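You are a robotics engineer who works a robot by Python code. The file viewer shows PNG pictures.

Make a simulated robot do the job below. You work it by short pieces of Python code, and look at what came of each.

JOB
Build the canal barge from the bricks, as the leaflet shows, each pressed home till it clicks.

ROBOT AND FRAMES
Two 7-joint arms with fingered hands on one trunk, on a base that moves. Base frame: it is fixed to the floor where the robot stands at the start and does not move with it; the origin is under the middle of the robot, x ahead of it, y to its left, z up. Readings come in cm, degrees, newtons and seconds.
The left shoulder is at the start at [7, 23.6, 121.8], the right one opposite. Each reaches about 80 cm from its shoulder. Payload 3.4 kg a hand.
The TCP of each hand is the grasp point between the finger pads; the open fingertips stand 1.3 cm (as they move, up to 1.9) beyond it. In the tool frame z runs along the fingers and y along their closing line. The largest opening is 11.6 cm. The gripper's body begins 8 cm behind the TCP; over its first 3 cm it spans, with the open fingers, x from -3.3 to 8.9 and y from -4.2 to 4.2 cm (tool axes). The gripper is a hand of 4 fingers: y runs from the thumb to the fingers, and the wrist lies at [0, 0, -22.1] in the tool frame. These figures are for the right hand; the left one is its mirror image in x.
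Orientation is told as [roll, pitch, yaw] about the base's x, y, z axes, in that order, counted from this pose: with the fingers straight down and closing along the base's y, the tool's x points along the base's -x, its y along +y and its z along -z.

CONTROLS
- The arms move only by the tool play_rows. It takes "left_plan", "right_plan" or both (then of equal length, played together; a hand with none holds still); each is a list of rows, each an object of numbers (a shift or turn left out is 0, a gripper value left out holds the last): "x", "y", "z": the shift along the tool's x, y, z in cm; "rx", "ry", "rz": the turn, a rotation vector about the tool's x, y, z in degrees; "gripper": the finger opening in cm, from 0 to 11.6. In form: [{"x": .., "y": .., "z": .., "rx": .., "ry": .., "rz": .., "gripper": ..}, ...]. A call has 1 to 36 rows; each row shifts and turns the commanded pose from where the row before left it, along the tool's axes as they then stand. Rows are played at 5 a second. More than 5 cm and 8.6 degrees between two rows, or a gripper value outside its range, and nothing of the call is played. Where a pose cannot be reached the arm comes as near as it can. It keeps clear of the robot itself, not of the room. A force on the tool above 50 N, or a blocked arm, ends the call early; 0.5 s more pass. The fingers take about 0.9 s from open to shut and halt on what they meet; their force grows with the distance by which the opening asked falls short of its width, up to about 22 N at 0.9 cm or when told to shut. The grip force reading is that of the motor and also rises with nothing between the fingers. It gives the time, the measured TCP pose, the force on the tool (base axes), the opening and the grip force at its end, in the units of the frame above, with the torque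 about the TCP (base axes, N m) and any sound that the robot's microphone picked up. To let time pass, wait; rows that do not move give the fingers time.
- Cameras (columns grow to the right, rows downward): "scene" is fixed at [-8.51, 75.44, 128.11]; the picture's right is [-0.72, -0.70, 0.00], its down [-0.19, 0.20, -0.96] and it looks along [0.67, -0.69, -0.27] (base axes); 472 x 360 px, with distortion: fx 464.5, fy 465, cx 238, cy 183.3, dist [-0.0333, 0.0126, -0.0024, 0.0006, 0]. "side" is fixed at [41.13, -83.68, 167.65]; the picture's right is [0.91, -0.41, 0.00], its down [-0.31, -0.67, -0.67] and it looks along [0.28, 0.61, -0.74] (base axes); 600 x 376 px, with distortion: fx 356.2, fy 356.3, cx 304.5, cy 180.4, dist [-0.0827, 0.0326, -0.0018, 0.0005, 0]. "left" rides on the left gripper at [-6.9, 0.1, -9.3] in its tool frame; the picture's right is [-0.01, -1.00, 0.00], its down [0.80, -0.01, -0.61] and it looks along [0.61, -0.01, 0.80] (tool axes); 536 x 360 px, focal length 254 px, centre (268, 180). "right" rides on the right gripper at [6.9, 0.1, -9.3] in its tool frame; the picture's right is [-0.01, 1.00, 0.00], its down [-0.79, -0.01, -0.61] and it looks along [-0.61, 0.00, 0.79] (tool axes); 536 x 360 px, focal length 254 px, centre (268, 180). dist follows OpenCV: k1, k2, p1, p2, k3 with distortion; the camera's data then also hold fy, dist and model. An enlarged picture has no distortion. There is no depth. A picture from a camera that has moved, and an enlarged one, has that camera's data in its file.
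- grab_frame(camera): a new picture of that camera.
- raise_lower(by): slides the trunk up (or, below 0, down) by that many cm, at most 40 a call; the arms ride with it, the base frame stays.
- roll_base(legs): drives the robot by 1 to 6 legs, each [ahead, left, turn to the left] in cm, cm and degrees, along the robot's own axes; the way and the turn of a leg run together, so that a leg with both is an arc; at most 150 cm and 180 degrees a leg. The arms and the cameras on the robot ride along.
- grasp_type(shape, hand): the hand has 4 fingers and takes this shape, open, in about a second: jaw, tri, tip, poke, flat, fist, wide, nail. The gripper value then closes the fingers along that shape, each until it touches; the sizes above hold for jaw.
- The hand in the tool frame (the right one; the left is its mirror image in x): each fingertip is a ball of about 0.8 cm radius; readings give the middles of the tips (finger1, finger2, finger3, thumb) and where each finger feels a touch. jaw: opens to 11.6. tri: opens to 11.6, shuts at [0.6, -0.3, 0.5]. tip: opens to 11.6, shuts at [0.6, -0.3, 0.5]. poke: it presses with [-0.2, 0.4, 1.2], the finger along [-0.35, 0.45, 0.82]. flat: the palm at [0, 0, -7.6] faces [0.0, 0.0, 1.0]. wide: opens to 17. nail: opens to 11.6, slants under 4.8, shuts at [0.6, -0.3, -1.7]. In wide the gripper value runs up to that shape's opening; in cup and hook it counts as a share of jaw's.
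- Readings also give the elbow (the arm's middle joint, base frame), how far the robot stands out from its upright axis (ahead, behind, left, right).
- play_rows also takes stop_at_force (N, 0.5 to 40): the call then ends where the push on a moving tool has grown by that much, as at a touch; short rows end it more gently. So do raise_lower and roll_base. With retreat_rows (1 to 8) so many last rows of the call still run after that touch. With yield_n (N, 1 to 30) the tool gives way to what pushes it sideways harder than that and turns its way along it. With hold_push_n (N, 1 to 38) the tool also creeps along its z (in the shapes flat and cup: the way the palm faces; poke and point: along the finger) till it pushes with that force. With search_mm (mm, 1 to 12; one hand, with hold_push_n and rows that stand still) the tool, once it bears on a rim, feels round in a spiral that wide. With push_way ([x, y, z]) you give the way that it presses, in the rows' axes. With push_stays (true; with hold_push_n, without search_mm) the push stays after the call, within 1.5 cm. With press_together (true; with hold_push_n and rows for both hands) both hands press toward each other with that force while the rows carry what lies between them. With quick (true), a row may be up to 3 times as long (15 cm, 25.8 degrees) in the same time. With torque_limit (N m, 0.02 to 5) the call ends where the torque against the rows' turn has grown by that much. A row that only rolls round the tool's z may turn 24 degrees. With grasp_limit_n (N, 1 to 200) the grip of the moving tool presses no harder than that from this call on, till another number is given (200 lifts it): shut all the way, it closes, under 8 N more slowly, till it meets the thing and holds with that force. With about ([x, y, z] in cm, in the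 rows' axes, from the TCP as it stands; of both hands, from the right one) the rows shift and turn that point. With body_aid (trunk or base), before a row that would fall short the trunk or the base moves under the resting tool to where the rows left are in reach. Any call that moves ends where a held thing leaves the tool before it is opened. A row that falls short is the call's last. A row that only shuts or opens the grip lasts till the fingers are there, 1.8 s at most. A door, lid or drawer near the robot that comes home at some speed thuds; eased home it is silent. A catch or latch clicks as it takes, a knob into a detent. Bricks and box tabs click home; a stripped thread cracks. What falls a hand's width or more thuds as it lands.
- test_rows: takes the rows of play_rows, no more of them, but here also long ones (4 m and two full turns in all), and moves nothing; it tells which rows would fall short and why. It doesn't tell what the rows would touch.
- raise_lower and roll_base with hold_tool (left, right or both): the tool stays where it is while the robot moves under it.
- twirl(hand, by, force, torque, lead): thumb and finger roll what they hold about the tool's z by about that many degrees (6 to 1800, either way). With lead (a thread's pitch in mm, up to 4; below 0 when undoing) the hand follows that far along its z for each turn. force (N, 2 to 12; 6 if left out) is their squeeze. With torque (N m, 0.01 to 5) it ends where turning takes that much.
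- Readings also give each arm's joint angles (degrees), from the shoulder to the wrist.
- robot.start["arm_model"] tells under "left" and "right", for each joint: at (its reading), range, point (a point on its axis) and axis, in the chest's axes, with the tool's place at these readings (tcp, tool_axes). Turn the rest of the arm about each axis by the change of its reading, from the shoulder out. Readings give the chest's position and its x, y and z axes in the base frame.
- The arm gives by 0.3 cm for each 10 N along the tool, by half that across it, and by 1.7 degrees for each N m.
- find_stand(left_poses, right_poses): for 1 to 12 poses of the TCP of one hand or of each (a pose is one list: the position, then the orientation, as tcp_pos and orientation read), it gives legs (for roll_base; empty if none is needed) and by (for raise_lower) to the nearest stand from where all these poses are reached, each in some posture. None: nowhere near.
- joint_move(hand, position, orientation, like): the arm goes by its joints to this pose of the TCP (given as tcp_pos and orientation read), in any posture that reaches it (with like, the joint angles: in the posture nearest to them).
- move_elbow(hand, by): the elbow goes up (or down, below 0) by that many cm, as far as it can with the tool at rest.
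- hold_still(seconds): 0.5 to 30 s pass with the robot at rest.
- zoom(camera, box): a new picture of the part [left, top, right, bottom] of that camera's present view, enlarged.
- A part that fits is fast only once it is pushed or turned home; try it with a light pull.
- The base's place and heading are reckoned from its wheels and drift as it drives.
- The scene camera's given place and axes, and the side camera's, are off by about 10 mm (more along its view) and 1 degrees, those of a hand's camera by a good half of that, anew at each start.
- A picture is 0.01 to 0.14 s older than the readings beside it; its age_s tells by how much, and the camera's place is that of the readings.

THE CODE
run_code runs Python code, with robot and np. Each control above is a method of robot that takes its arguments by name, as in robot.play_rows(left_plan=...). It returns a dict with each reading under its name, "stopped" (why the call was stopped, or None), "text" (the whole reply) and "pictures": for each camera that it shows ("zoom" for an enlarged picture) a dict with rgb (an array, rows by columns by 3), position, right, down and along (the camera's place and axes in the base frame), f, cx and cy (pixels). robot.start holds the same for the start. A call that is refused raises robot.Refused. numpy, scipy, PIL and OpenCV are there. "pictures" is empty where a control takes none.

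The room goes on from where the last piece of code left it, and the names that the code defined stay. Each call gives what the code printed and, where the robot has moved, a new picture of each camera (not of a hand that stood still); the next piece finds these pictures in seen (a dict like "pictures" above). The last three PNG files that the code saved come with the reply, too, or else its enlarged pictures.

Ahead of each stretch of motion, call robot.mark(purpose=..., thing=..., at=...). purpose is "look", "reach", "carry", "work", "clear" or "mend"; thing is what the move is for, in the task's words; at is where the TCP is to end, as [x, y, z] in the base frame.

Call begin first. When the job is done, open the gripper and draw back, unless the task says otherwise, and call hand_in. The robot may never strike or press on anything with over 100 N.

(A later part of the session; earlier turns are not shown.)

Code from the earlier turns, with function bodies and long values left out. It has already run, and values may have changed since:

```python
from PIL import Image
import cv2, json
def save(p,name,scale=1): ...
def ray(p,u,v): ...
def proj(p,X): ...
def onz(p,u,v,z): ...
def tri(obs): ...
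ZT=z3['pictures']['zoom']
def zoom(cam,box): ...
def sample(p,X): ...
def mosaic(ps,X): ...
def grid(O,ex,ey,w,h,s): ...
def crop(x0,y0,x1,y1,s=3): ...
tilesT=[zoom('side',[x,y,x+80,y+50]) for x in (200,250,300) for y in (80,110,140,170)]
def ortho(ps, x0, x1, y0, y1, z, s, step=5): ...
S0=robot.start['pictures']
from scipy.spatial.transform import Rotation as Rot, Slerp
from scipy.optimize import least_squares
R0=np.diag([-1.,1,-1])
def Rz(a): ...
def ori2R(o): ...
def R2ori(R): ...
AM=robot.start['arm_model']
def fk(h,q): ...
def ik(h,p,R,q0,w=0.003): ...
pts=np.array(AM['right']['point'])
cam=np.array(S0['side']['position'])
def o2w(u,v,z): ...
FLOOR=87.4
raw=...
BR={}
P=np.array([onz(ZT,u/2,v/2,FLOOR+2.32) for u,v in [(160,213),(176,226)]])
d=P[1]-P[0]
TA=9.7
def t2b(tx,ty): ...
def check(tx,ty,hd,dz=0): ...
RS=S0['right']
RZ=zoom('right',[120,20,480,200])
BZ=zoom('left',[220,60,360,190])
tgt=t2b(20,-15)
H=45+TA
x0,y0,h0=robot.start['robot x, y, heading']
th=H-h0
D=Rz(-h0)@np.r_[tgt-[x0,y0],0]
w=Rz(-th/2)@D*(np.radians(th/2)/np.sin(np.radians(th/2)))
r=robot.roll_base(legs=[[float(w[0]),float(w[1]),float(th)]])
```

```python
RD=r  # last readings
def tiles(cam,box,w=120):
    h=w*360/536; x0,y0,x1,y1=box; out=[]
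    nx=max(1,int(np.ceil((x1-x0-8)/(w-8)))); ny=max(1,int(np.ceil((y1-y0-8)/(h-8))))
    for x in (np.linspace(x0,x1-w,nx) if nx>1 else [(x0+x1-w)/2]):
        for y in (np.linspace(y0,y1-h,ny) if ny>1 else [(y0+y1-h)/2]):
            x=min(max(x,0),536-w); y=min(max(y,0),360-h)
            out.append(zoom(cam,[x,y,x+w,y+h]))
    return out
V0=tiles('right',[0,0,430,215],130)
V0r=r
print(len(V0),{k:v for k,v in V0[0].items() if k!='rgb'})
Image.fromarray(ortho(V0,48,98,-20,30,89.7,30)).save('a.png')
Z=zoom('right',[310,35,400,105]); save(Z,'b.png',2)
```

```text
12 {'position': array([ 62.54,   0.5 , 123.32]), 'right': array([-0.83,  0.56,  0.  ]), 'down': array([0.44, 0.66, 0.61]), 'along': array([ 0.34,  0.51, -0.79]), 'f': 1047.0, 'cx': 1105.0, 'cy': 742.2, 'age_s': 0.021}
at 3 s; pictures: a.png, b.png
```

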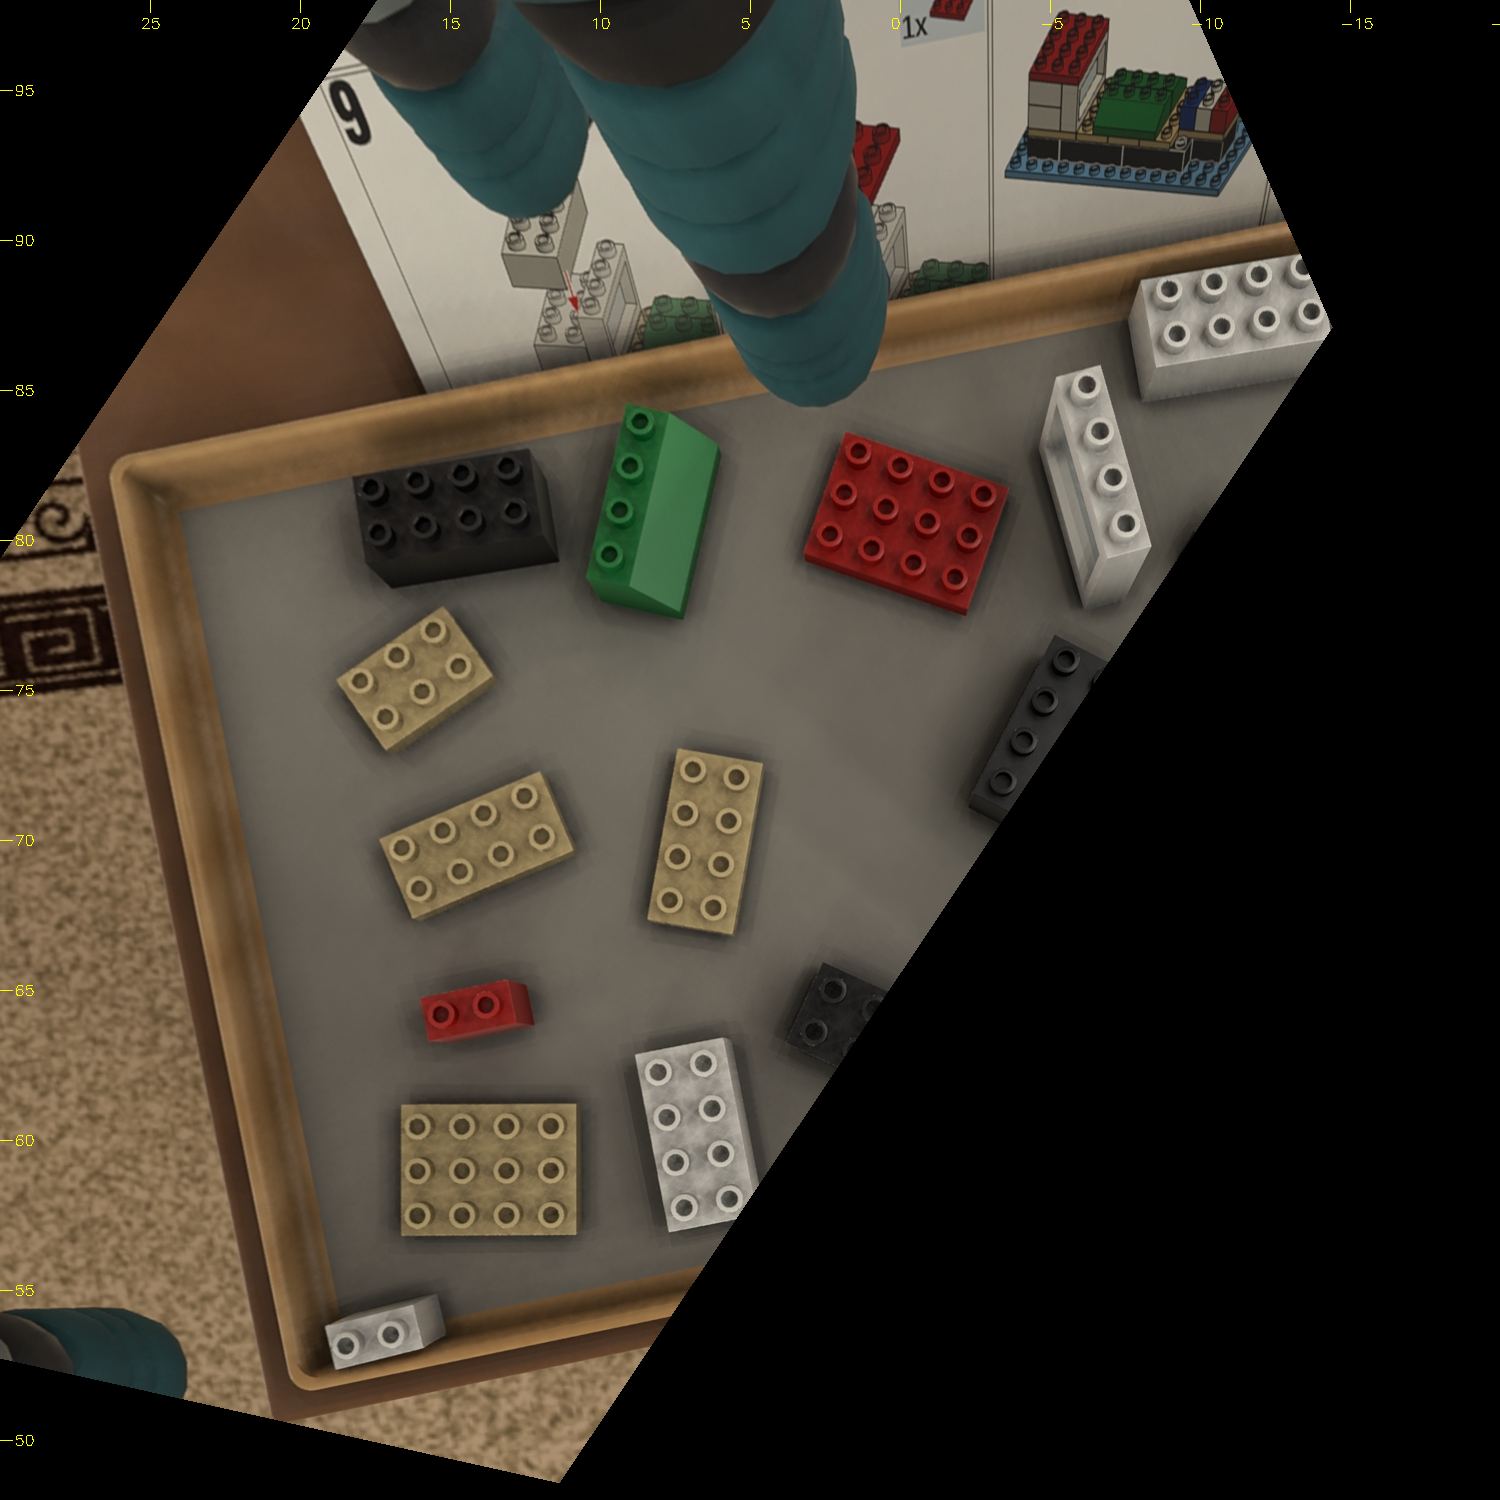

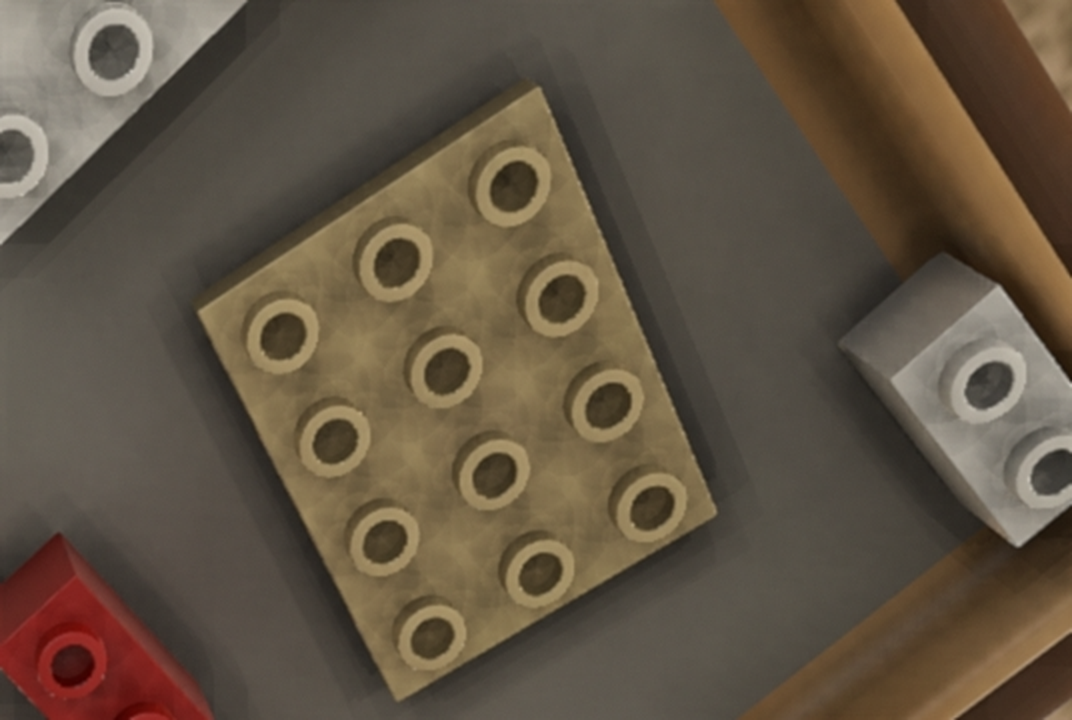

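```python
PITCH=1.6; RIN,ROUT=0.29,0.47; SH=0.36
def pose_of(rd,h='right'):
    return np.array(rd[h+'_tcp_pos'],float), ori2R(rd[h+'_orientation'])
def gray_patch(ps,X):
    acc=0;W=0
    c=X[X.shape[0]//2,X.shape[1]//2]
    for p in ps:
        if (c-p['position'])@p['along']<=0: continue
        uv=proj(p,X[[0,0,-1,-1],[0,-1,0,-1]]); h,w=p['rgb'].shape[:2]
        if uv[:,0].max()<0 or uv[:,0].min()>w or uv[:,1].max()<0 or uv[:,1].min()>h: continue
        im,wt=sample(p,X); wt=wt*p['f']**2; acc=acc+im.astype(np.float32)*wt[...,None]; W=W+wt
    if np.isscalar(W): return None,None
    return (acc/np.maximum(W,1e-6)[...,None]).astype(np.float32),W>0
def ring_kernel(s,radii=None,sig=0.018):
    radii=radii or ((RIN,1.0),(ROUT,0.6))
    n=int((ROUT+.06)*s); y,x=np.mgrid[-n:n+1,-n:n+1]/s; rr=np.hypot(x,y); e=np.exp(2j*np.arctan2(y,x))
    k=0
    for r0,wt in radii:
        g=np.exp(-(rr-r0)**2/2/sig**2); k=k+wt*g/g.sum()
    return k*e
def ring_score(im,ok,s,sig=0.018,blur=0.02):
    g=cv2.GaussianBlur(np.log(im+12),(0,0),blur*s)
    gx=cv2.Sobel(g,cv2.CV_32F,1,0)/8*s; gy=cv2.Sobel(g,cv2.CV_32F,0,1)/8*s
    q=((gx+1j*gy)**2).sum(-1); m=np.abs(q); q=q/(m+1e-6)*np.minimum(m**.25,3.0)
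    q[cv2.erode(ok.astype(np.uint8),np.ones((7,7)))==0]=0
    k=ring_kernel(s,sig=sig)
    return cv2.filter2D(q.real.astype(np.float32),-1,k.real.astype(np.float32),borderType=cv2.BORDER_CONSTANT)+cv2.filter2D(q.imag.astype(np.float32),-1,k.imag.astype(np.float32),borderType=cv2.BORDER_CONSTANT)
def find_stud(ps,X0,R,rng=0.3,s=80):
    hw=rng+ROUT+.1; n=int(hw*s); a=np.arange(-n,n+1)/s; u,v=np.meshgrid(a,a)
    im,ok=gray_patch(ps,X0+u[...,None]*R[:,0]+v[...,None]*R[:,1])
    if im is None or not ok[n,n]: return None,0
    sc=ring_score(im,ok,s); m=np.hypot(u,v)<=rng
    j,i=np.unravel_index(np.argmax(np.where(m,sc,-9)),sc.shape)
    if np.hypot(a[i],a[j])>rng-1.5/s: return None,0
    f=lambda l,c,r_:0.5*(l-r_)/(l-2*c+r_-1e-9)
    di=f(sc[j,i-1],sc[j,i],sc[j,i+1]); dj=f(sc[j-1,i],sc[j,i],sc[j+1,i])
    return X0+(a[i]+di/s)*R[:,0]+(a[j]+dj/s)*R[:,1], float(sc[j,i])
def studs(n,m):
    return np.array([[(i-(n-1)/2)*PITCH,(j-(m-1)/2)*PITCH,0] for i in range(n) for j in range(m)])
def coarse(ps,c,R,L,rng=1.2,drot=(-3,0,3),scales=(1,),s=30):
    # slide the whole stud pattern over a straightened picture
    hw=np.abs(L[:,:2]).max(0)+rng+1.0; nx,ny=(hw*s).astype(int); u,v=np.meshgrid(np.arange(-nx,nx+1)/s,np.arange(-ny,ny+1)/s)
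    best=(-9,)
    o=ps[0]['position']
    for k in scales:
        c2=o+(c-o)*k
        im,ok=gray_patch(ps,c2+u[...,None]*R[:,0]+v[...,None]*R[:,1])
        if im is None: continue
        sc=ring_score(im,ok,s,sig=0.045,blur=0.03); n=int(rng*s)
        for a in drot:
            acc=0
            for l in L@Rz(a).T:
                i=nx+int(round(l[0]*s)); j=ny+int(round(l[1]*s)); acc=acc+sc[j-n:j+n+1,i-n:i+n+1]
            j,i=np.unravel_index(np.argmax(acc),acc.shape)
            if acc[j,i]/len(L)>best[0]: best=(acc[j,i]/len(L),c2+(i-n)/s*R[:,0]+(j-n)/s*R[:,1],R@Rz(a))
    return best
def detect(ps,c,R,L,rng=0.25,thr=0.45):
    o=ps[0]['position']; out=[]
    for k,l in enumerate(L):
        X,sc=find_stud(ps,c+R@l,R,rng)
        if X is not None and sc>thr: d=X-o; out.append((k,d/np.linalg.norm(d),sc))
    return out
def fit(o,det,c,R,L,mode='xyza',prior=None):
    idx=[k for k,_,_ in det]; Dd=np.array([d for _,d,_ in det]); w=np.array([min(s_,1.5) for _,_,s_ in det])
    names='xyzapq'; free=[names.index(ch) for ch in mode]
    def un(x):
        v=np.zeros(6); v[free]=x; return c+v[:3], Rz(v[3])@Rot.from_rotvec(np.radians([v[4],v[5],0])).as_matrix()@R, v
    def f(x):
        cc,RR,v=un(x); X=cc+L[idx]@RR.T-o; dist=np.linalg.norm(X,axis=1); e=(X/dist[:,None]-Dd)*np.linalg.norm(c-o)*w[:,None]
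        return np.r_[e.ravel(), (v*np.array(prior) if prior is not None else [])]
    s_=least_squares(f,np.zeros(len(free)),loss='soft_l1',f_scale=0.01)
    cc,RR,v=un(s_.x); X=cc+L[idx]@RR.T-o; res=np.linalg.norm(np.cross(X,Dd),axis=1)
    return cc,RR,res
def yaw_of(R): return np.degrees(np.arctan2(R[1,0],R[0,0]))
def overlay(ps,items,center,size,s=70,R=np.eye(3)):
    # straightened view with the predicted rings
    n=int(size*s); a=(np.arange(n)-n/2)/s; u,v=np.meshgrid(a,a)
    im,ok=gray_patch(ps,center-u[...,None]*R[:,1]-v[...,None]*R[:,0]); im=np.ascontiguousarray((255*(np.clip(im,0,255)/255)**0.7).astype(np.uint8))
    o=ps[0]['position']; nz=R[:,2]; t=np.linspace(0,2*np.pi,16,endpoint=False)
    for c,Rb,L,col in items:
        for l in L:
            X=c+(l+np.c_[np.cos(t),np.sin(t),0*t]*RIN)@Rb.T; Y=o+(X-o)*(((center-o)@nz)/((X-o)@nz))[:,None]-center
            for y in Y: cv2.circle(im,(int(round(n/2-y@R[:,1]*s)),int(round(n/2-y@R[:,0]*s))),1,col,-1)
    return im
M0={}; items=[]
for k in ['k1','g1','t23','t1','t2','r12','t34','w1','w12','r34','win','w2']:
    b=BR[k]; L=studs(b['n'],b['m']); c=b['c']+np.array([-1.2,-1.0,-1.5])
    sc,c,R=coarse(V0,c,Rz(b['a']),L,rng=1.5,scales=(0.98,1,1.02))
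    det=detect(V0,c,R,L)
    if len(det)<2: print(k,'few'); continue
    c,R,res=fit(V0[0]['position'],det,c,R,L); det=detect(V0,c,R,L,0.12); c,R,res=fit(V0[0]['position'],det,c,R,L)
    M0[k]=(c,R,det); items.append((c,R,L,(0,255,255)))
    print(k,round(sc,2),len(det),c,round(yaw_of(R),1),'floor',round(c[2]-b['h']-SH,2),'res',round(res.mean(),3),'sc',np.round(np.mean([d[2] for d in det]),2),'shift',c-b['c'])
Image.fromarray(overlay(V0,items,np.array([72,4,88.]),42,38)).save('a.png')
```

```text
k1 3.19 8 [82.27 15.97 88.11] -80.9 floor 85.83 res 0.005 sc 3.8 shift [-1.79 -1.33 -1.61]
g1 3.34 4 [82.78  9.66 87.89] 166.9 floor 85.61 res 0.002 sc 4.18 shift [-1.54 -1.09 -1.83]
t23 3.25 6 [76.65 17.69 86.92] -55.1 floor 85.92 res 0.004 sc 4.16 shift [-1.76 -1.44 -1.52]
t1 3.33 8 [70.55 15.43 86.92] -67.0 floor 85.92 res 0.004 sc 4.29 shift [-1.63 -1.42 -1.52]
t2 3.53 8 [70.71  7.1  86.79] 169.9 floor 85.79 res 0.002 sc 4.44 shift [-1.48 -1.18 -1.65]
r12 3.32 2 [64.43 15.14 88.34] -78.1 floor 86.06 res 0.0 sc 3.99 shift [-1.58 -1.48 -1.38]
t34 3.54 12 [58.7  14.93 87.04] -89.8 floor 86.04 res 0.004 sc 4.44 shift [-1.53 -1.51 -1.4 ]
w1 3.51 8 [60.06  7.16 88.26] -169.1 floor 85.98 res 0.002 sc 4.38 shift [-1.41 -1.29 -1.46]
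w12 3.33 2 [53.01 18.34 88.52] -76.0 floor 86.24 res 0.0 sc 4.21 shift [-1.39 -1.6  -1.2 ]
r34 3.4 12 [82.53 -0.28 86.68] -109.0 floor 85.68 res 0.004 sc 4.22 shift [-1.43 -0.91 -1.76]
win 3.42 4 [82.83 -6.85 89.78] -164.2 floor 85.58 res 0.001 sc 4.08 shift [-1.16 -0.79 -1.86]
w2 3.15 8 [ 89.45 -12.01  87.79] -80.5 floor 85.51 res 0.005 sc 3.99 shift [-1.1  -0.66 -1.93]
at 3 s; pictures: a.png
```

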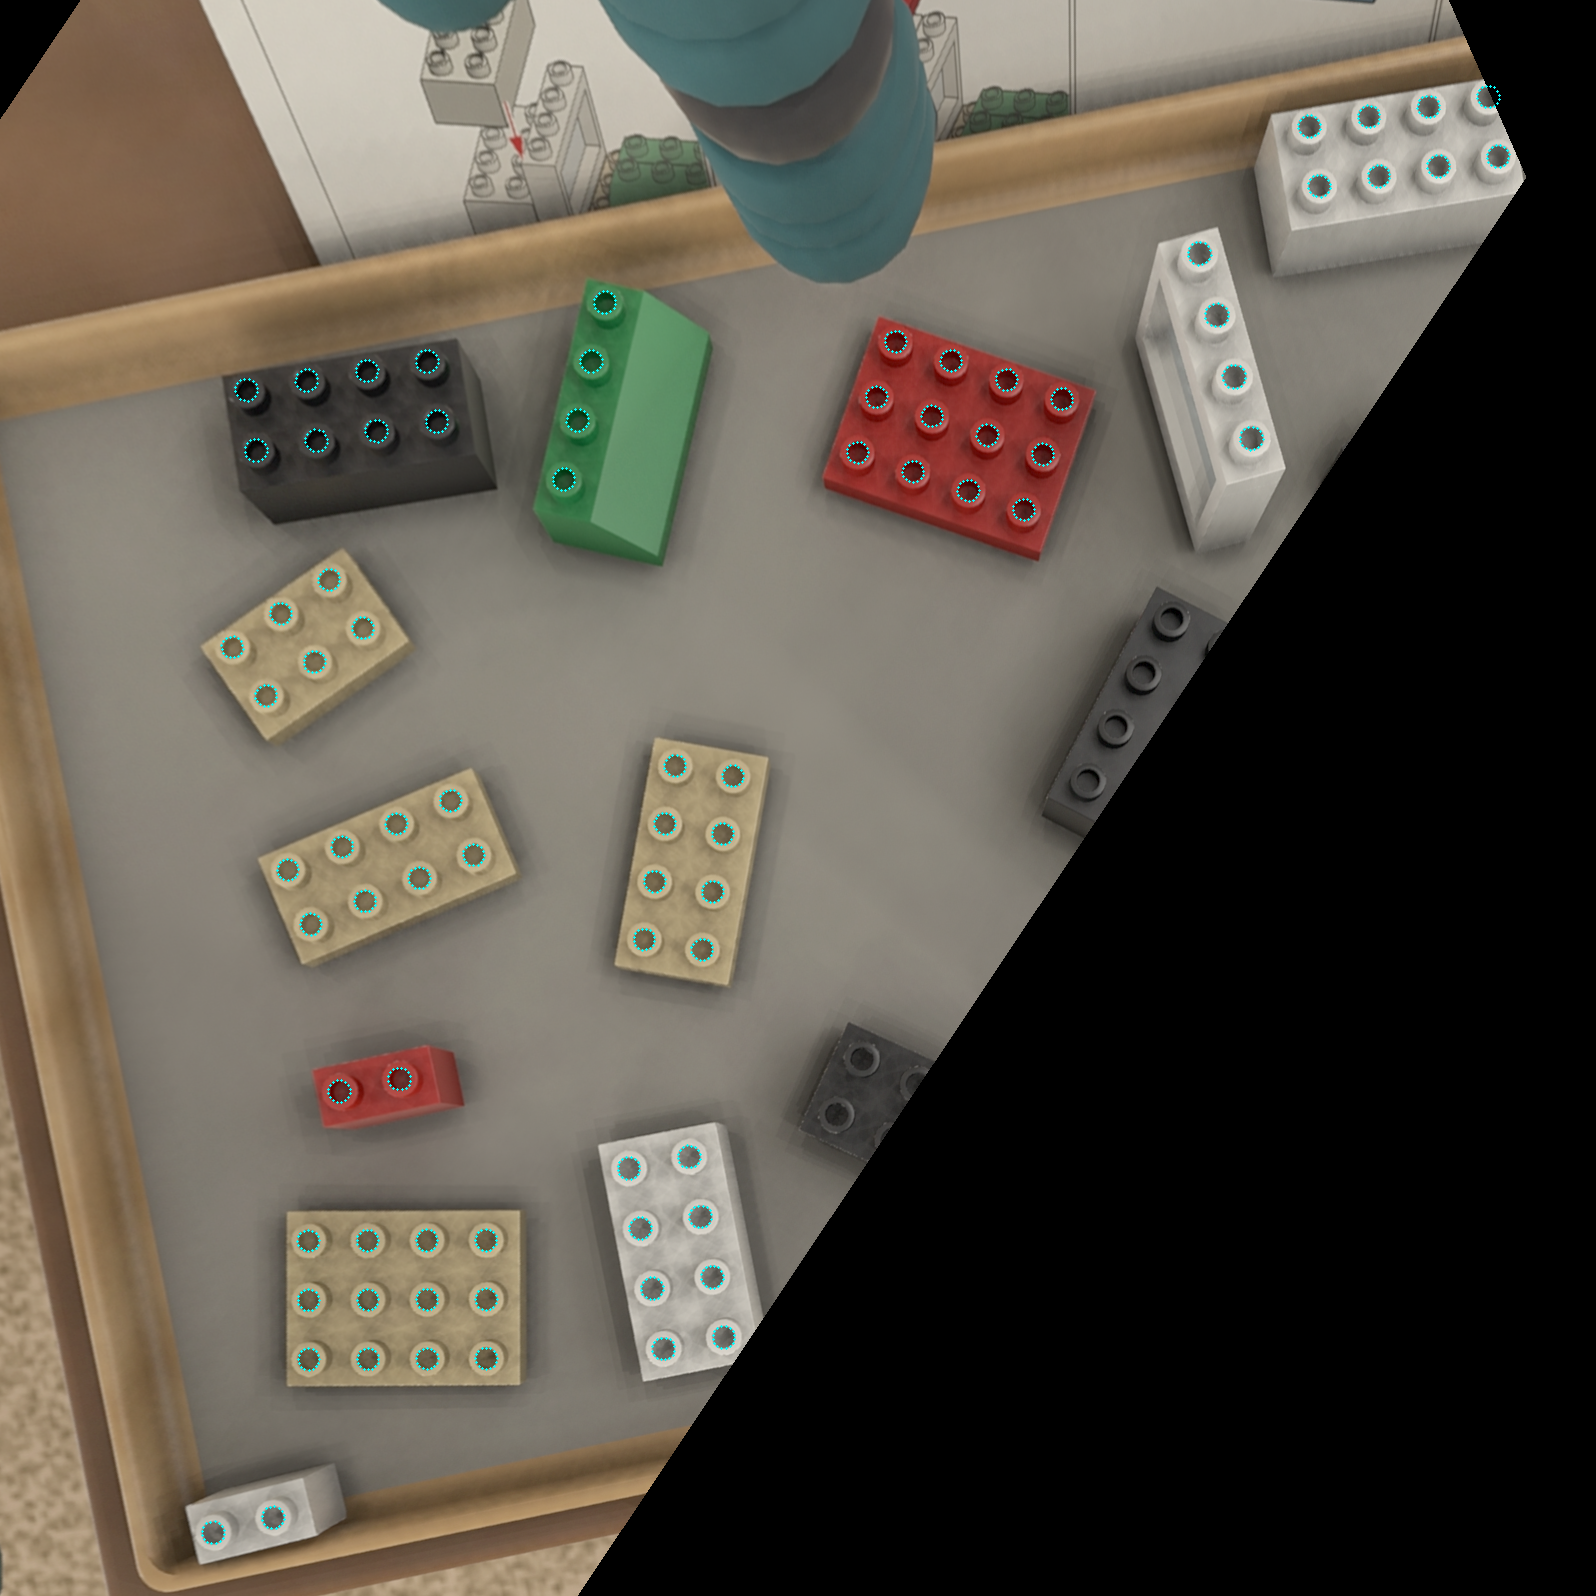

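```python
def camR(p):
    M=np.stack([p['right'],p['down'],p['along']],1); U,_,Vt=np.linalg.svd(M); return U@Vt
CAL={'right':np.zeros(6),'side':np.zeros(6),'scene':np.zeros(6)}
def corr(p,cam,cal=None):
    x=CAL[cam] if cal is None else cal; p=p.get('raw',p); Rc=camR(p); R2=Rc@Rot.from_rotvec(np.radians(x[3:])).as_matrix()
    q=dict(p); q.update(position=p['position']+Rc@x[:3],right=R2[:,0],down=R2[:,1],along=R2[:,2],raw=p); return q
BR['plate']=dict(n=14,m=6,h=0.64,c=np.array([79.33,-52.4,88.]),a=-87.2)
VIEWS=[]
def add_view(ps,cam,dets):
    Rc=camR(ps[0]); raw=ps[0].get('raw',ps[0])
    VIEWS.append(dict(cam=cam,pos=np.array(raw['position']),R=camR(raw),obs={k:(np.array([i for i,_,_ in d]),np.array([Rc.T@v for _,v,_ in d])) for k,d in dets.items() if len(d)}))
def measure(ps,key,c,R,L=None,rng=1.0,scales=(1,),mode='xyza',thr=1.5,drot=(-3,0,3),prior=None):
    if L is None: L=studs(BR[key]['n'],BR[key]['m'])
    o=ps[0]['position']
    if rng>0.3: sc,c,R=coarse(ps,c,R,L,rng=rng,scales=scales,drot=drot)
    det=detect(ps,c,R,L,0.28,thr)
    if len(det)<2: return None
    c,R,res=fit(o,det,c,R,L,mode,prior); det=detect(ps,c,R,L,0.12,thr)
    if len(det)<2: return None
    c,R,res=fit(o,det,c,R,L,mode,prior)
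    det2=[d for d,e in zip(det,res) if e<max(0.02,3*np.median(res))]
    if 2<=len(det2)<len(det): det=det2; c,R,res=fit(o,det,c,R,L,mode,prior)
    return c,R,det,res
tilesP=[zoom('side',[x,y,x+80,y+50]) for x in (345,365) for y in (218,245,268)]
MS={}
for k,b in BR.items():
    ps=tilesP if k=='plate' else tilesT
    m=measure(ps,k,b['c'],Rz(b['a']),rng=0.5 if k!='plate' else 0.6,mode='xyza' if b['m']>1 else 'xya',drot=(-1,0,1))
    if m: MS[k]=m; print(k,len(m[2]),m[0],round(yaw_of(m[1]),1),round(m[3].mean(),3))
add_view(V0,'right',{k:v[2] for k,v in M0.items()})
add_view(tilesT,'side',{k:v[2] for k,v in MS.items()})
OBJ={k:np.array([b['c'][0]-1.4,b['c'][1]-1.2,b['a']]) for k,b in BR.items()}
GL=dict(floor=85.85,table=85.5,scale=1.0)
def obj_pose(k,O=None,G=None):
    O=O or OBJ; G=G or GL; x,y,a=O[k]; s_=G['scale']
    z=(G['table'] if k=='plate' else G['floor'])+(BR[k]['h']+SH)*s_
    return np.array([x,y,z]),Rz(a)
def bundle(free_scale=False,views=None,verbose=True,sp=0.03,sr=0.05):
    views=views or VIEWS
    keys=sorted({k for v in views for k in v['obs']}); hv=[i for i,v in enumerate(views) if v['cam']=='right']
    x0=np.r_[CAL['right'],CAL['side'],GL['floor'],GL['table'],GL['scale'],np.concatenate([OBJ[k] for k in keys]),np.zeros(6*len(hv))]
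    Ls={k:studs(BR[k]['n'],BR[k]['m']) for k in keys}; n0=15+3*len(keys)
    def f(x,split=False):
        cal={'right':x[:6],'side':x[6:12]}; G=dict(floor=x[12],table=x[13],scale=x[14]); O={k:x[15+3*i:18+3*i] for i,k in enumerate(keys)}
        W={}
        for k in keys:
            c,R=obj_pose(k,O,G); W[k]=c+G['scale']*Ls[k]@R.T
        out=[]
        for vi,v in enumerate(views):
            c=cal[v['cam']]; pos=v['pos']+v['R']@c[:3]; Rc=v['R']@Rot.from_rotvec(np.radians(c[3:])).as_matrix()
            if vi in hv:
                e=x[n0+6*hv.index(vi):][:6]; pos=pos+e[:3]; Rc=Rot.from_rotvec(np.radians(e[3:])).as_matrix()@Rc
            rr=[]
            for k,(idx,d) in v['obs'].items():
                X=(W[k][idx]-pos)@Rc; dist=np.linalg.norm(X,axis=1)[:,None]; rr.append(((X-d*dist)/(0.006 if v['cam']=='right' else 0.015)).ravel())
            out.append(np.concatenate(rr))
        if split: return out
        pr=np.r_[x[:3]/0.4,x[3:6]/0.5,x[6:9]/3,x[9:12]/2,(x[14]-1)/(0.05 if free_scale else 1e-4),(x[12]-x[13]-0.4)/1.0,(x[n0:].reshape(-1,6)/np.array([sp]*3+[sr]*3)).ravel()]
        return np.concatenate(out+[pr])
    s_=least_squares(f,x0,loss='soft_l1',f_scale=2.0,x_scale='jac'); x=s_.x
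    CAL['right']=x[:6].copy(); CAL['side']=x[6:12].copy(); GL.update(floor=x[12],table=x[13],scale=x[14])
    for i,k in enumerate(keys): OBJ[k]=x[15+3*i:18+3*i].copy()
    if verbose:
        sd=np.sqrt(np.diag(np.linalg.pinv(s_.jac.T@s_.jac)))
        print('right',CAL['right'],'sd',sd[:6],'\nside',CAL['side'],{k:round(v,4) for k,v in GL.items()},sd[12:15])
        print('rms',[round(float(np.sqrt(np.mean(o**2))),2) for o in f(x,True)]); print(x[n0:].reshape(-1,6))
bundle()
for k in OBJ: print(k,OBJ[k])
```

```text
k1 8 [83.24 15.43 91.17] -81.9 0.012
k2 8 [64.32  0.18 91.  ] -115.2 0.007
k3 8 [75.22 -5.13 90.31] 151.6 0.005
k4 8 [ 80.74 -13.89  90.7 ] -139.0 0.007
k5 8 [ 79.14 -20.75  90.27] -165.7 0.008
k22 4 [69.05 -8.44 90.79] -73.5 0.004
t34 12 [59.89 14.68 89.83] -90.5 0.017
t1 8 [71.68 15.18 89.75] -67.9 0.01
t2 8 [71.98  7.72 88.93] 169.3 0.007
t3 8 [62.89 -6.12 88.86] -171.2 0.008
t23 6 [78.   18.02 89.29] -55.8 0.014
g1 4 [84.32 10.77 89.72] 166.3 0.014
g2 4 [ 70.13 -14.94  89.72] 148.4 0.007
r12 2 [66.01 16.63 89.72] -79.1 0.012
b12 2 [ 73.73 -22.04  89.72] -77.5 0.009
w1 8 [61.24  7.47 90.55] -169.5 0.011
w2 8 [ 89.98 -12.2   90.64] -81.5 0.01
win 4 [84.01 -6.06 91.64] -165.0 0.011
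r34 12 [83.4  -0.39 89.42] -109.7 0.012
w12 2 [54.48 20.07 89.72] -76.8 0.016
plate 84 [ 79.39 -52.38  87.96] -87.2 0.021
right [ 0.    0.   -0.01 -0.09 -0.49 -0.28] sd [0.4  0.4  0.4  0.07 0.32 0.41] 
side [ 0.28  0.23  0.55 -0.85 -0.3  -0.6 ] {'floor': np.float64(85.9221), 'table': np.float64(85.4702), 'scale': np.float64(1.0)} [0.4 0.4 0. ]
rms [0.24, 0.19]
[[-0. -0.  0. -0. -0. -0.]]
k1 [ 82.62  15.81 -80.86]
k2 [  63.72    0.33 -114.64]
k3 [ 74.52  -5.59 152.47]
k4 [  80.42  -13.86 -138.47]
k5 [  78.72  -21.07 -165.24]
k22 [ 68.56  -8.43 -72.82]
t34 [ 59.04  14.8  -89.82]
t1 [ 70.9   15.28 -66.94]
t2 [ 71.03   6.93 169.97]
t3 [  62.13   -6.85 -170.71]
t23 [ 77.02  17.55 -54.94]
g1 [ 83.02   9.45 167.06]
g2 [ 69.38 -15.86 149.33]
r12 [ 64.77  15.04 -78.17]
b12 [ 73.09 -22.83 -76.61]
w1 [  60.38    7.02 -169.1 ]
w2 [ 89.66 -12.15 -80.48]
win [  83.04   -6.99 -164.48]
r34 [  82.83   -0.45 -109.01]
w12 [ 53.3   18.3  -76.12]
plate [ 79.26 -52.95 -86.22]
at 3 s; pictures: 070_zoom.png, 071_zoom.png, 072_zoom.png
```

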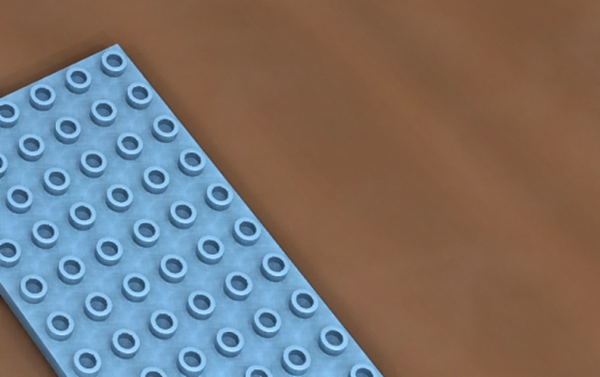

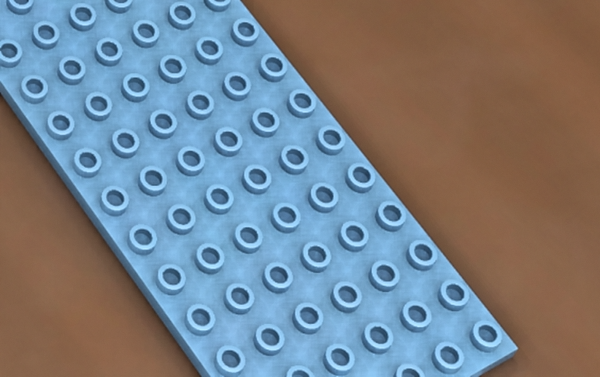

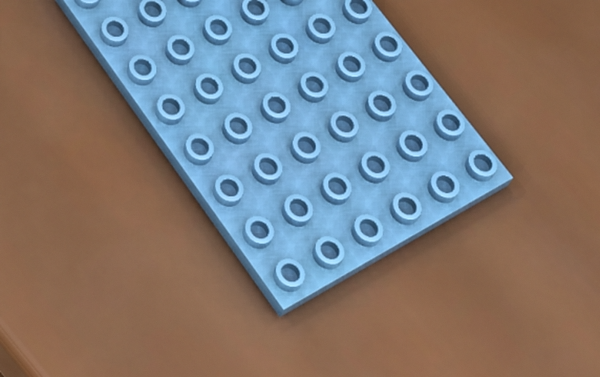

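```python
V0c=[corr(p,'right') for p in V0]; TTc=[corr(p,'side') for p in tilesT]
def foot(k,O=None):
    b=BR[k]; x,y,a=(O or OBJ)[k]; n,m=b['n']*.8,b['m']*.8
    P=np.array([[-n,-m],[n,-m],[n,m],[-n,m]])
    if k in('g1','g2'): P=np.array([[-n,-.8],[n,-.8],[n,2.4],[-n,2.4]])
    return P@Rz(a)[:2,:2].T+[x,y]
def tortho(ps,z,s=28,tx=(52,94),ty=(-41,17),feet=True):
    Rt=Rz(TA); X=grid(Rt@np.array([tx[1],ty[1],z]),-Rt[:,1],-Rt[:,0],ty[1]-ty[0],tx[1]-tx[0],s)
    im=np.ascontiguousarray(mosaic(ps,X))
    if feet:
        for k in OBJ:
            P=foot(k)@Rt[:2,:2]; uv=np.c_[(ty[1]-P[:,1])*s,(tx[1]-P[:,0])*s].astype(np.int32)
            cv2.polylines(im,[uv],True,(0,255,255),1); cv2.putText(im,k,tuple(int(a) for a in uv.mean(0)),0,0.6,(255,255,0),1)
    for x in np.arange(np.ceil(tx[0]/2)*2,tx[1],2):
        v=int((tx[1]-x)*s); cv2.line(im,(0,v),(12,v),(255,255,0),1); cv2.putText(im,f'{x:.0f}',(14,v+5),0,0.45,(255,255,0),1)
    for y in np.arange(np.ceil(ty[0]/2)*2,ty[1],2):
        u=int((ty[1]-y)*s); cv2.line(im,(u,0),(u,12),(255,255,0),1); cv2.putText(im,f'{y:.0f}',(u-10,28),0,0.45,(255,255,0),1)
    return im
Image.fromarray(tortho(TTc,GL['floor'])).save('a.png')
Image.fromarray(tortho(V0c,GL['floor'])).save('b.png')
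```

```text
at 3 s; pictures: a.png, b.png
```

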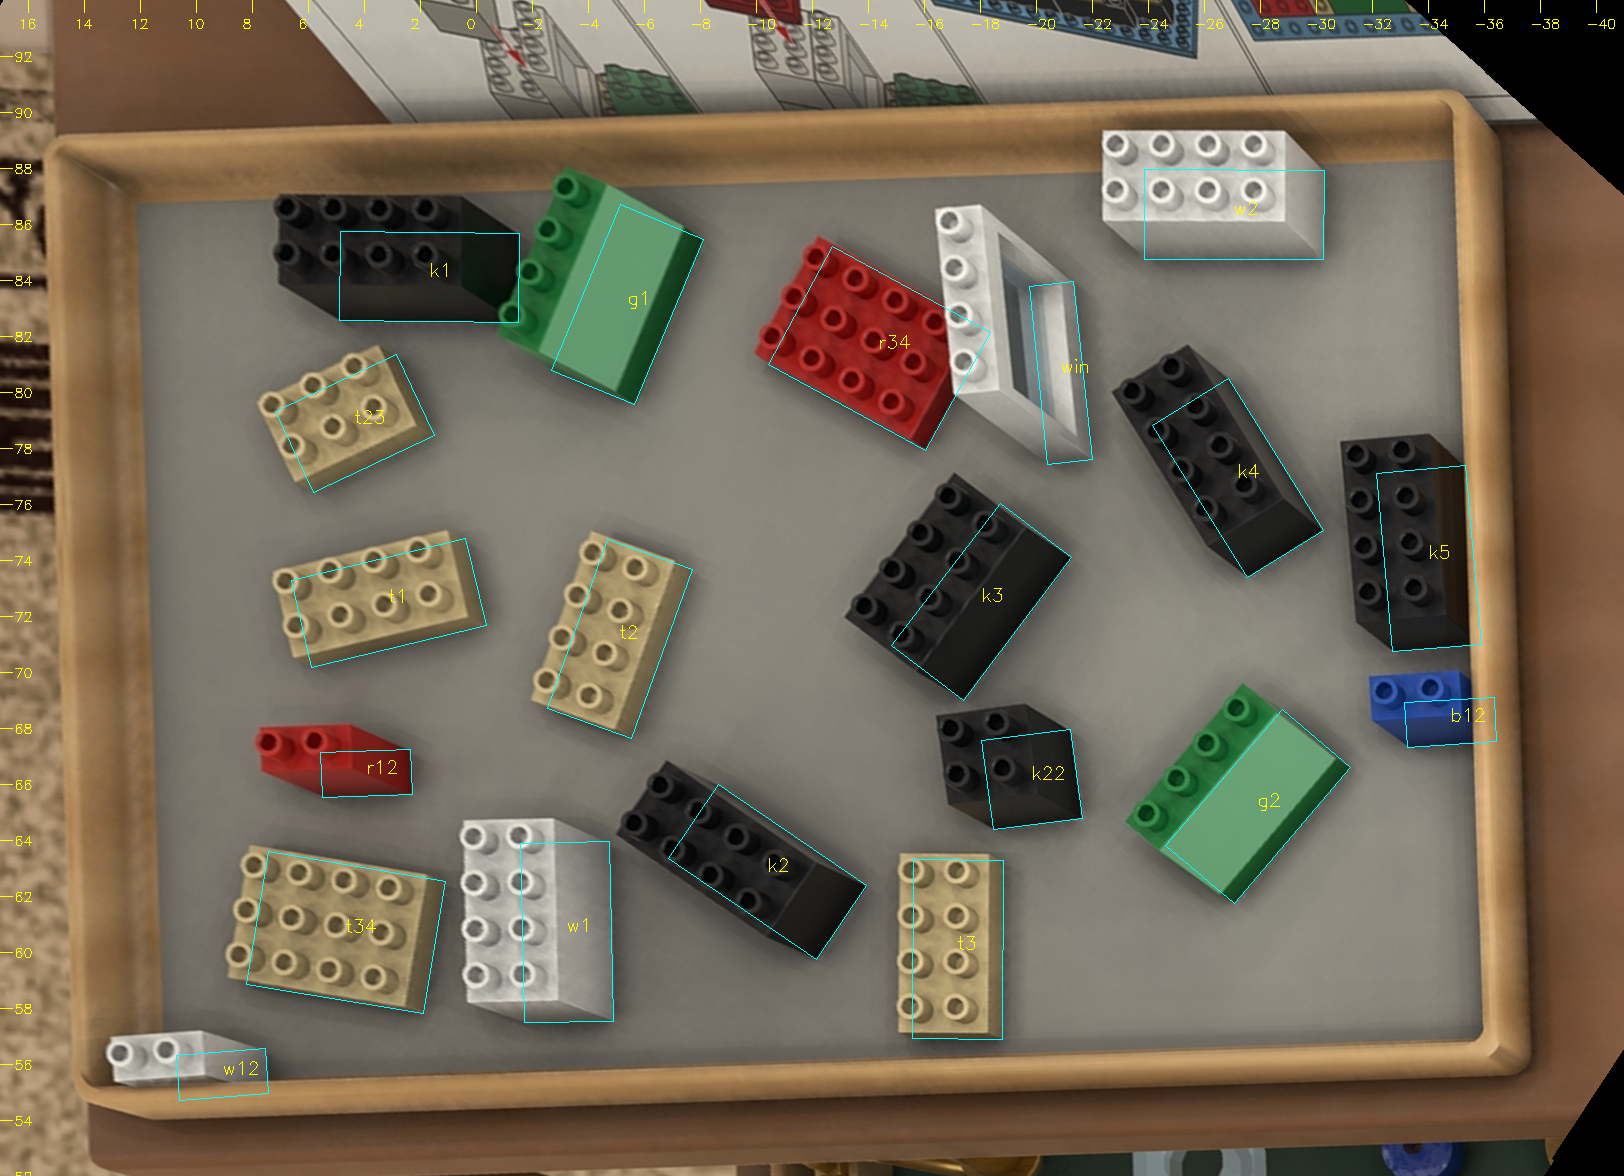

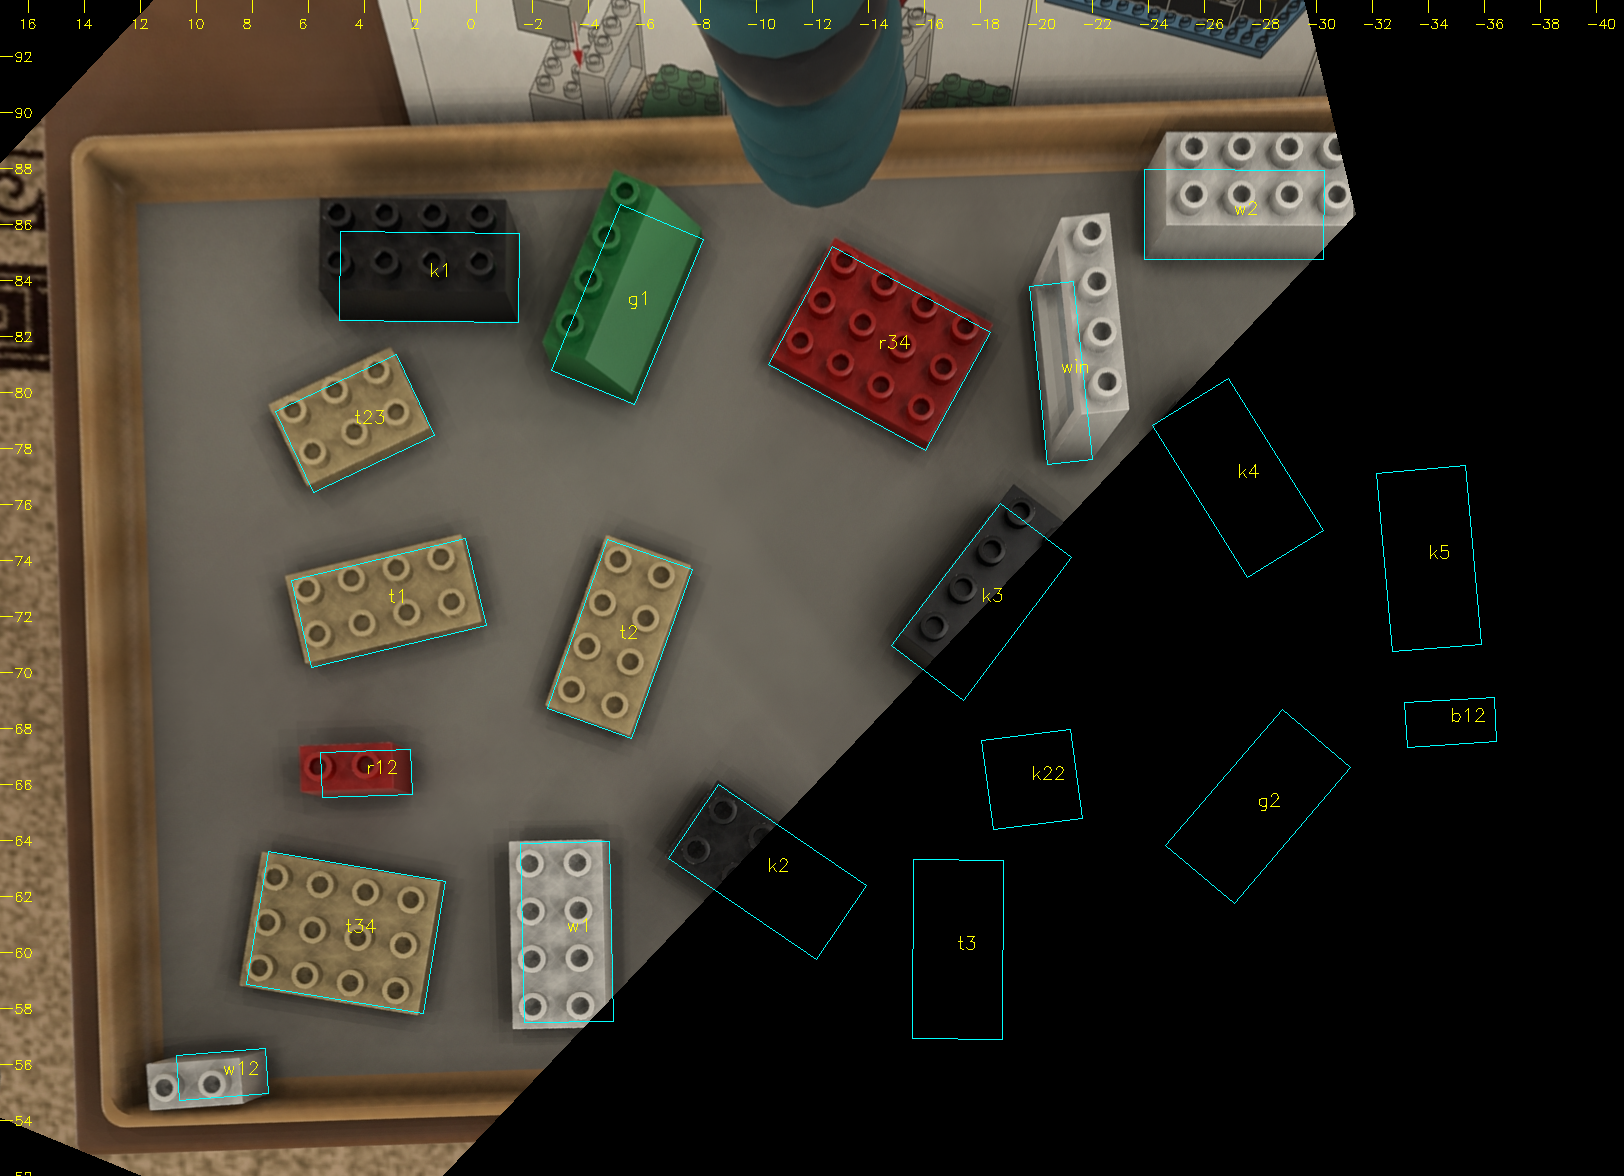

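```python
c,R=obj_pose('k3')
robot.mark(purpose='reach',thing='black 2x4 brick',at=[float(c[0]),float(c[1]),87.4])
r=robot.grasp_type(shape='tip',hand='right'); RD=r
print(r['text'])
p=robot.grab_frame(camera='right')['pictures']['right']; save(p,'a.png',2)
Z=zoom('scene',[130,60,290,180]); save(Z,'b.png',2)
```

```text
time_s: 3.9
left_tcp_pos: [39.01, 32.63, 115.14]
left_orientation: [0.1, 0.0, 56.7]
left_contact_force: [-0.7, 0.3, -0.3]
left_wrist_torque: [0.01, 0.0, 0.01]
left_finger_gap: 11.59
left_grip_force: 0.0
left_shape: jaw
left_fingertips: [[-1.87, 6.57, 0.52], [1.86, 6.68, 0.46], [1.89, -6.7, 0.47], [-1.89, -6.58, 0.45]]
left_joint angles: [96.9, 32.1, -72.8, 92.8, -82.2, 110.2, -26.9]
left_elbow: [10.24, 34.44, 125.26]
right_tcp_pos: [66.29, 6.34, 113.98]
right_orientation: [0.2, -0.1, 56.5]
right_contact_force: [0.4, -0.1, 0.0]
right_wrist_torque: [0.01, 0.0, -0.01]
right_finger_gap: 11.57
right_grip_force: 0.0
right_shape: tip
right_fingertips: [[1.92, 6.67, 0.44], [-1.87, 6.58, 0.52], [-1.84, -6.53, 0.56], [1.93, -6.59, 0.51]]
right_joint angles: [-17.2, 132.2, 30.3, 115.7, -50.8, 79.7, 129.7]
right_elbow: [67.02, -22.64, 139.62]
trunk travel left (down, up): [-72.5, 21.5]
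robot x, y, heading: [22.62, -11.39, 56.5]
stands out: [55.5, 26.4, 41.8, 52.0]
chest position: [23.17, -12.83, 122.21]
chest axes: [[0.5498, 0.8352, 0.0061], [-0.8353, 0.5498, 0.0093], [0.0044, -0.0102, 0.9999]]
at 4 s; pictures: scene, side, a.png, b.png
```

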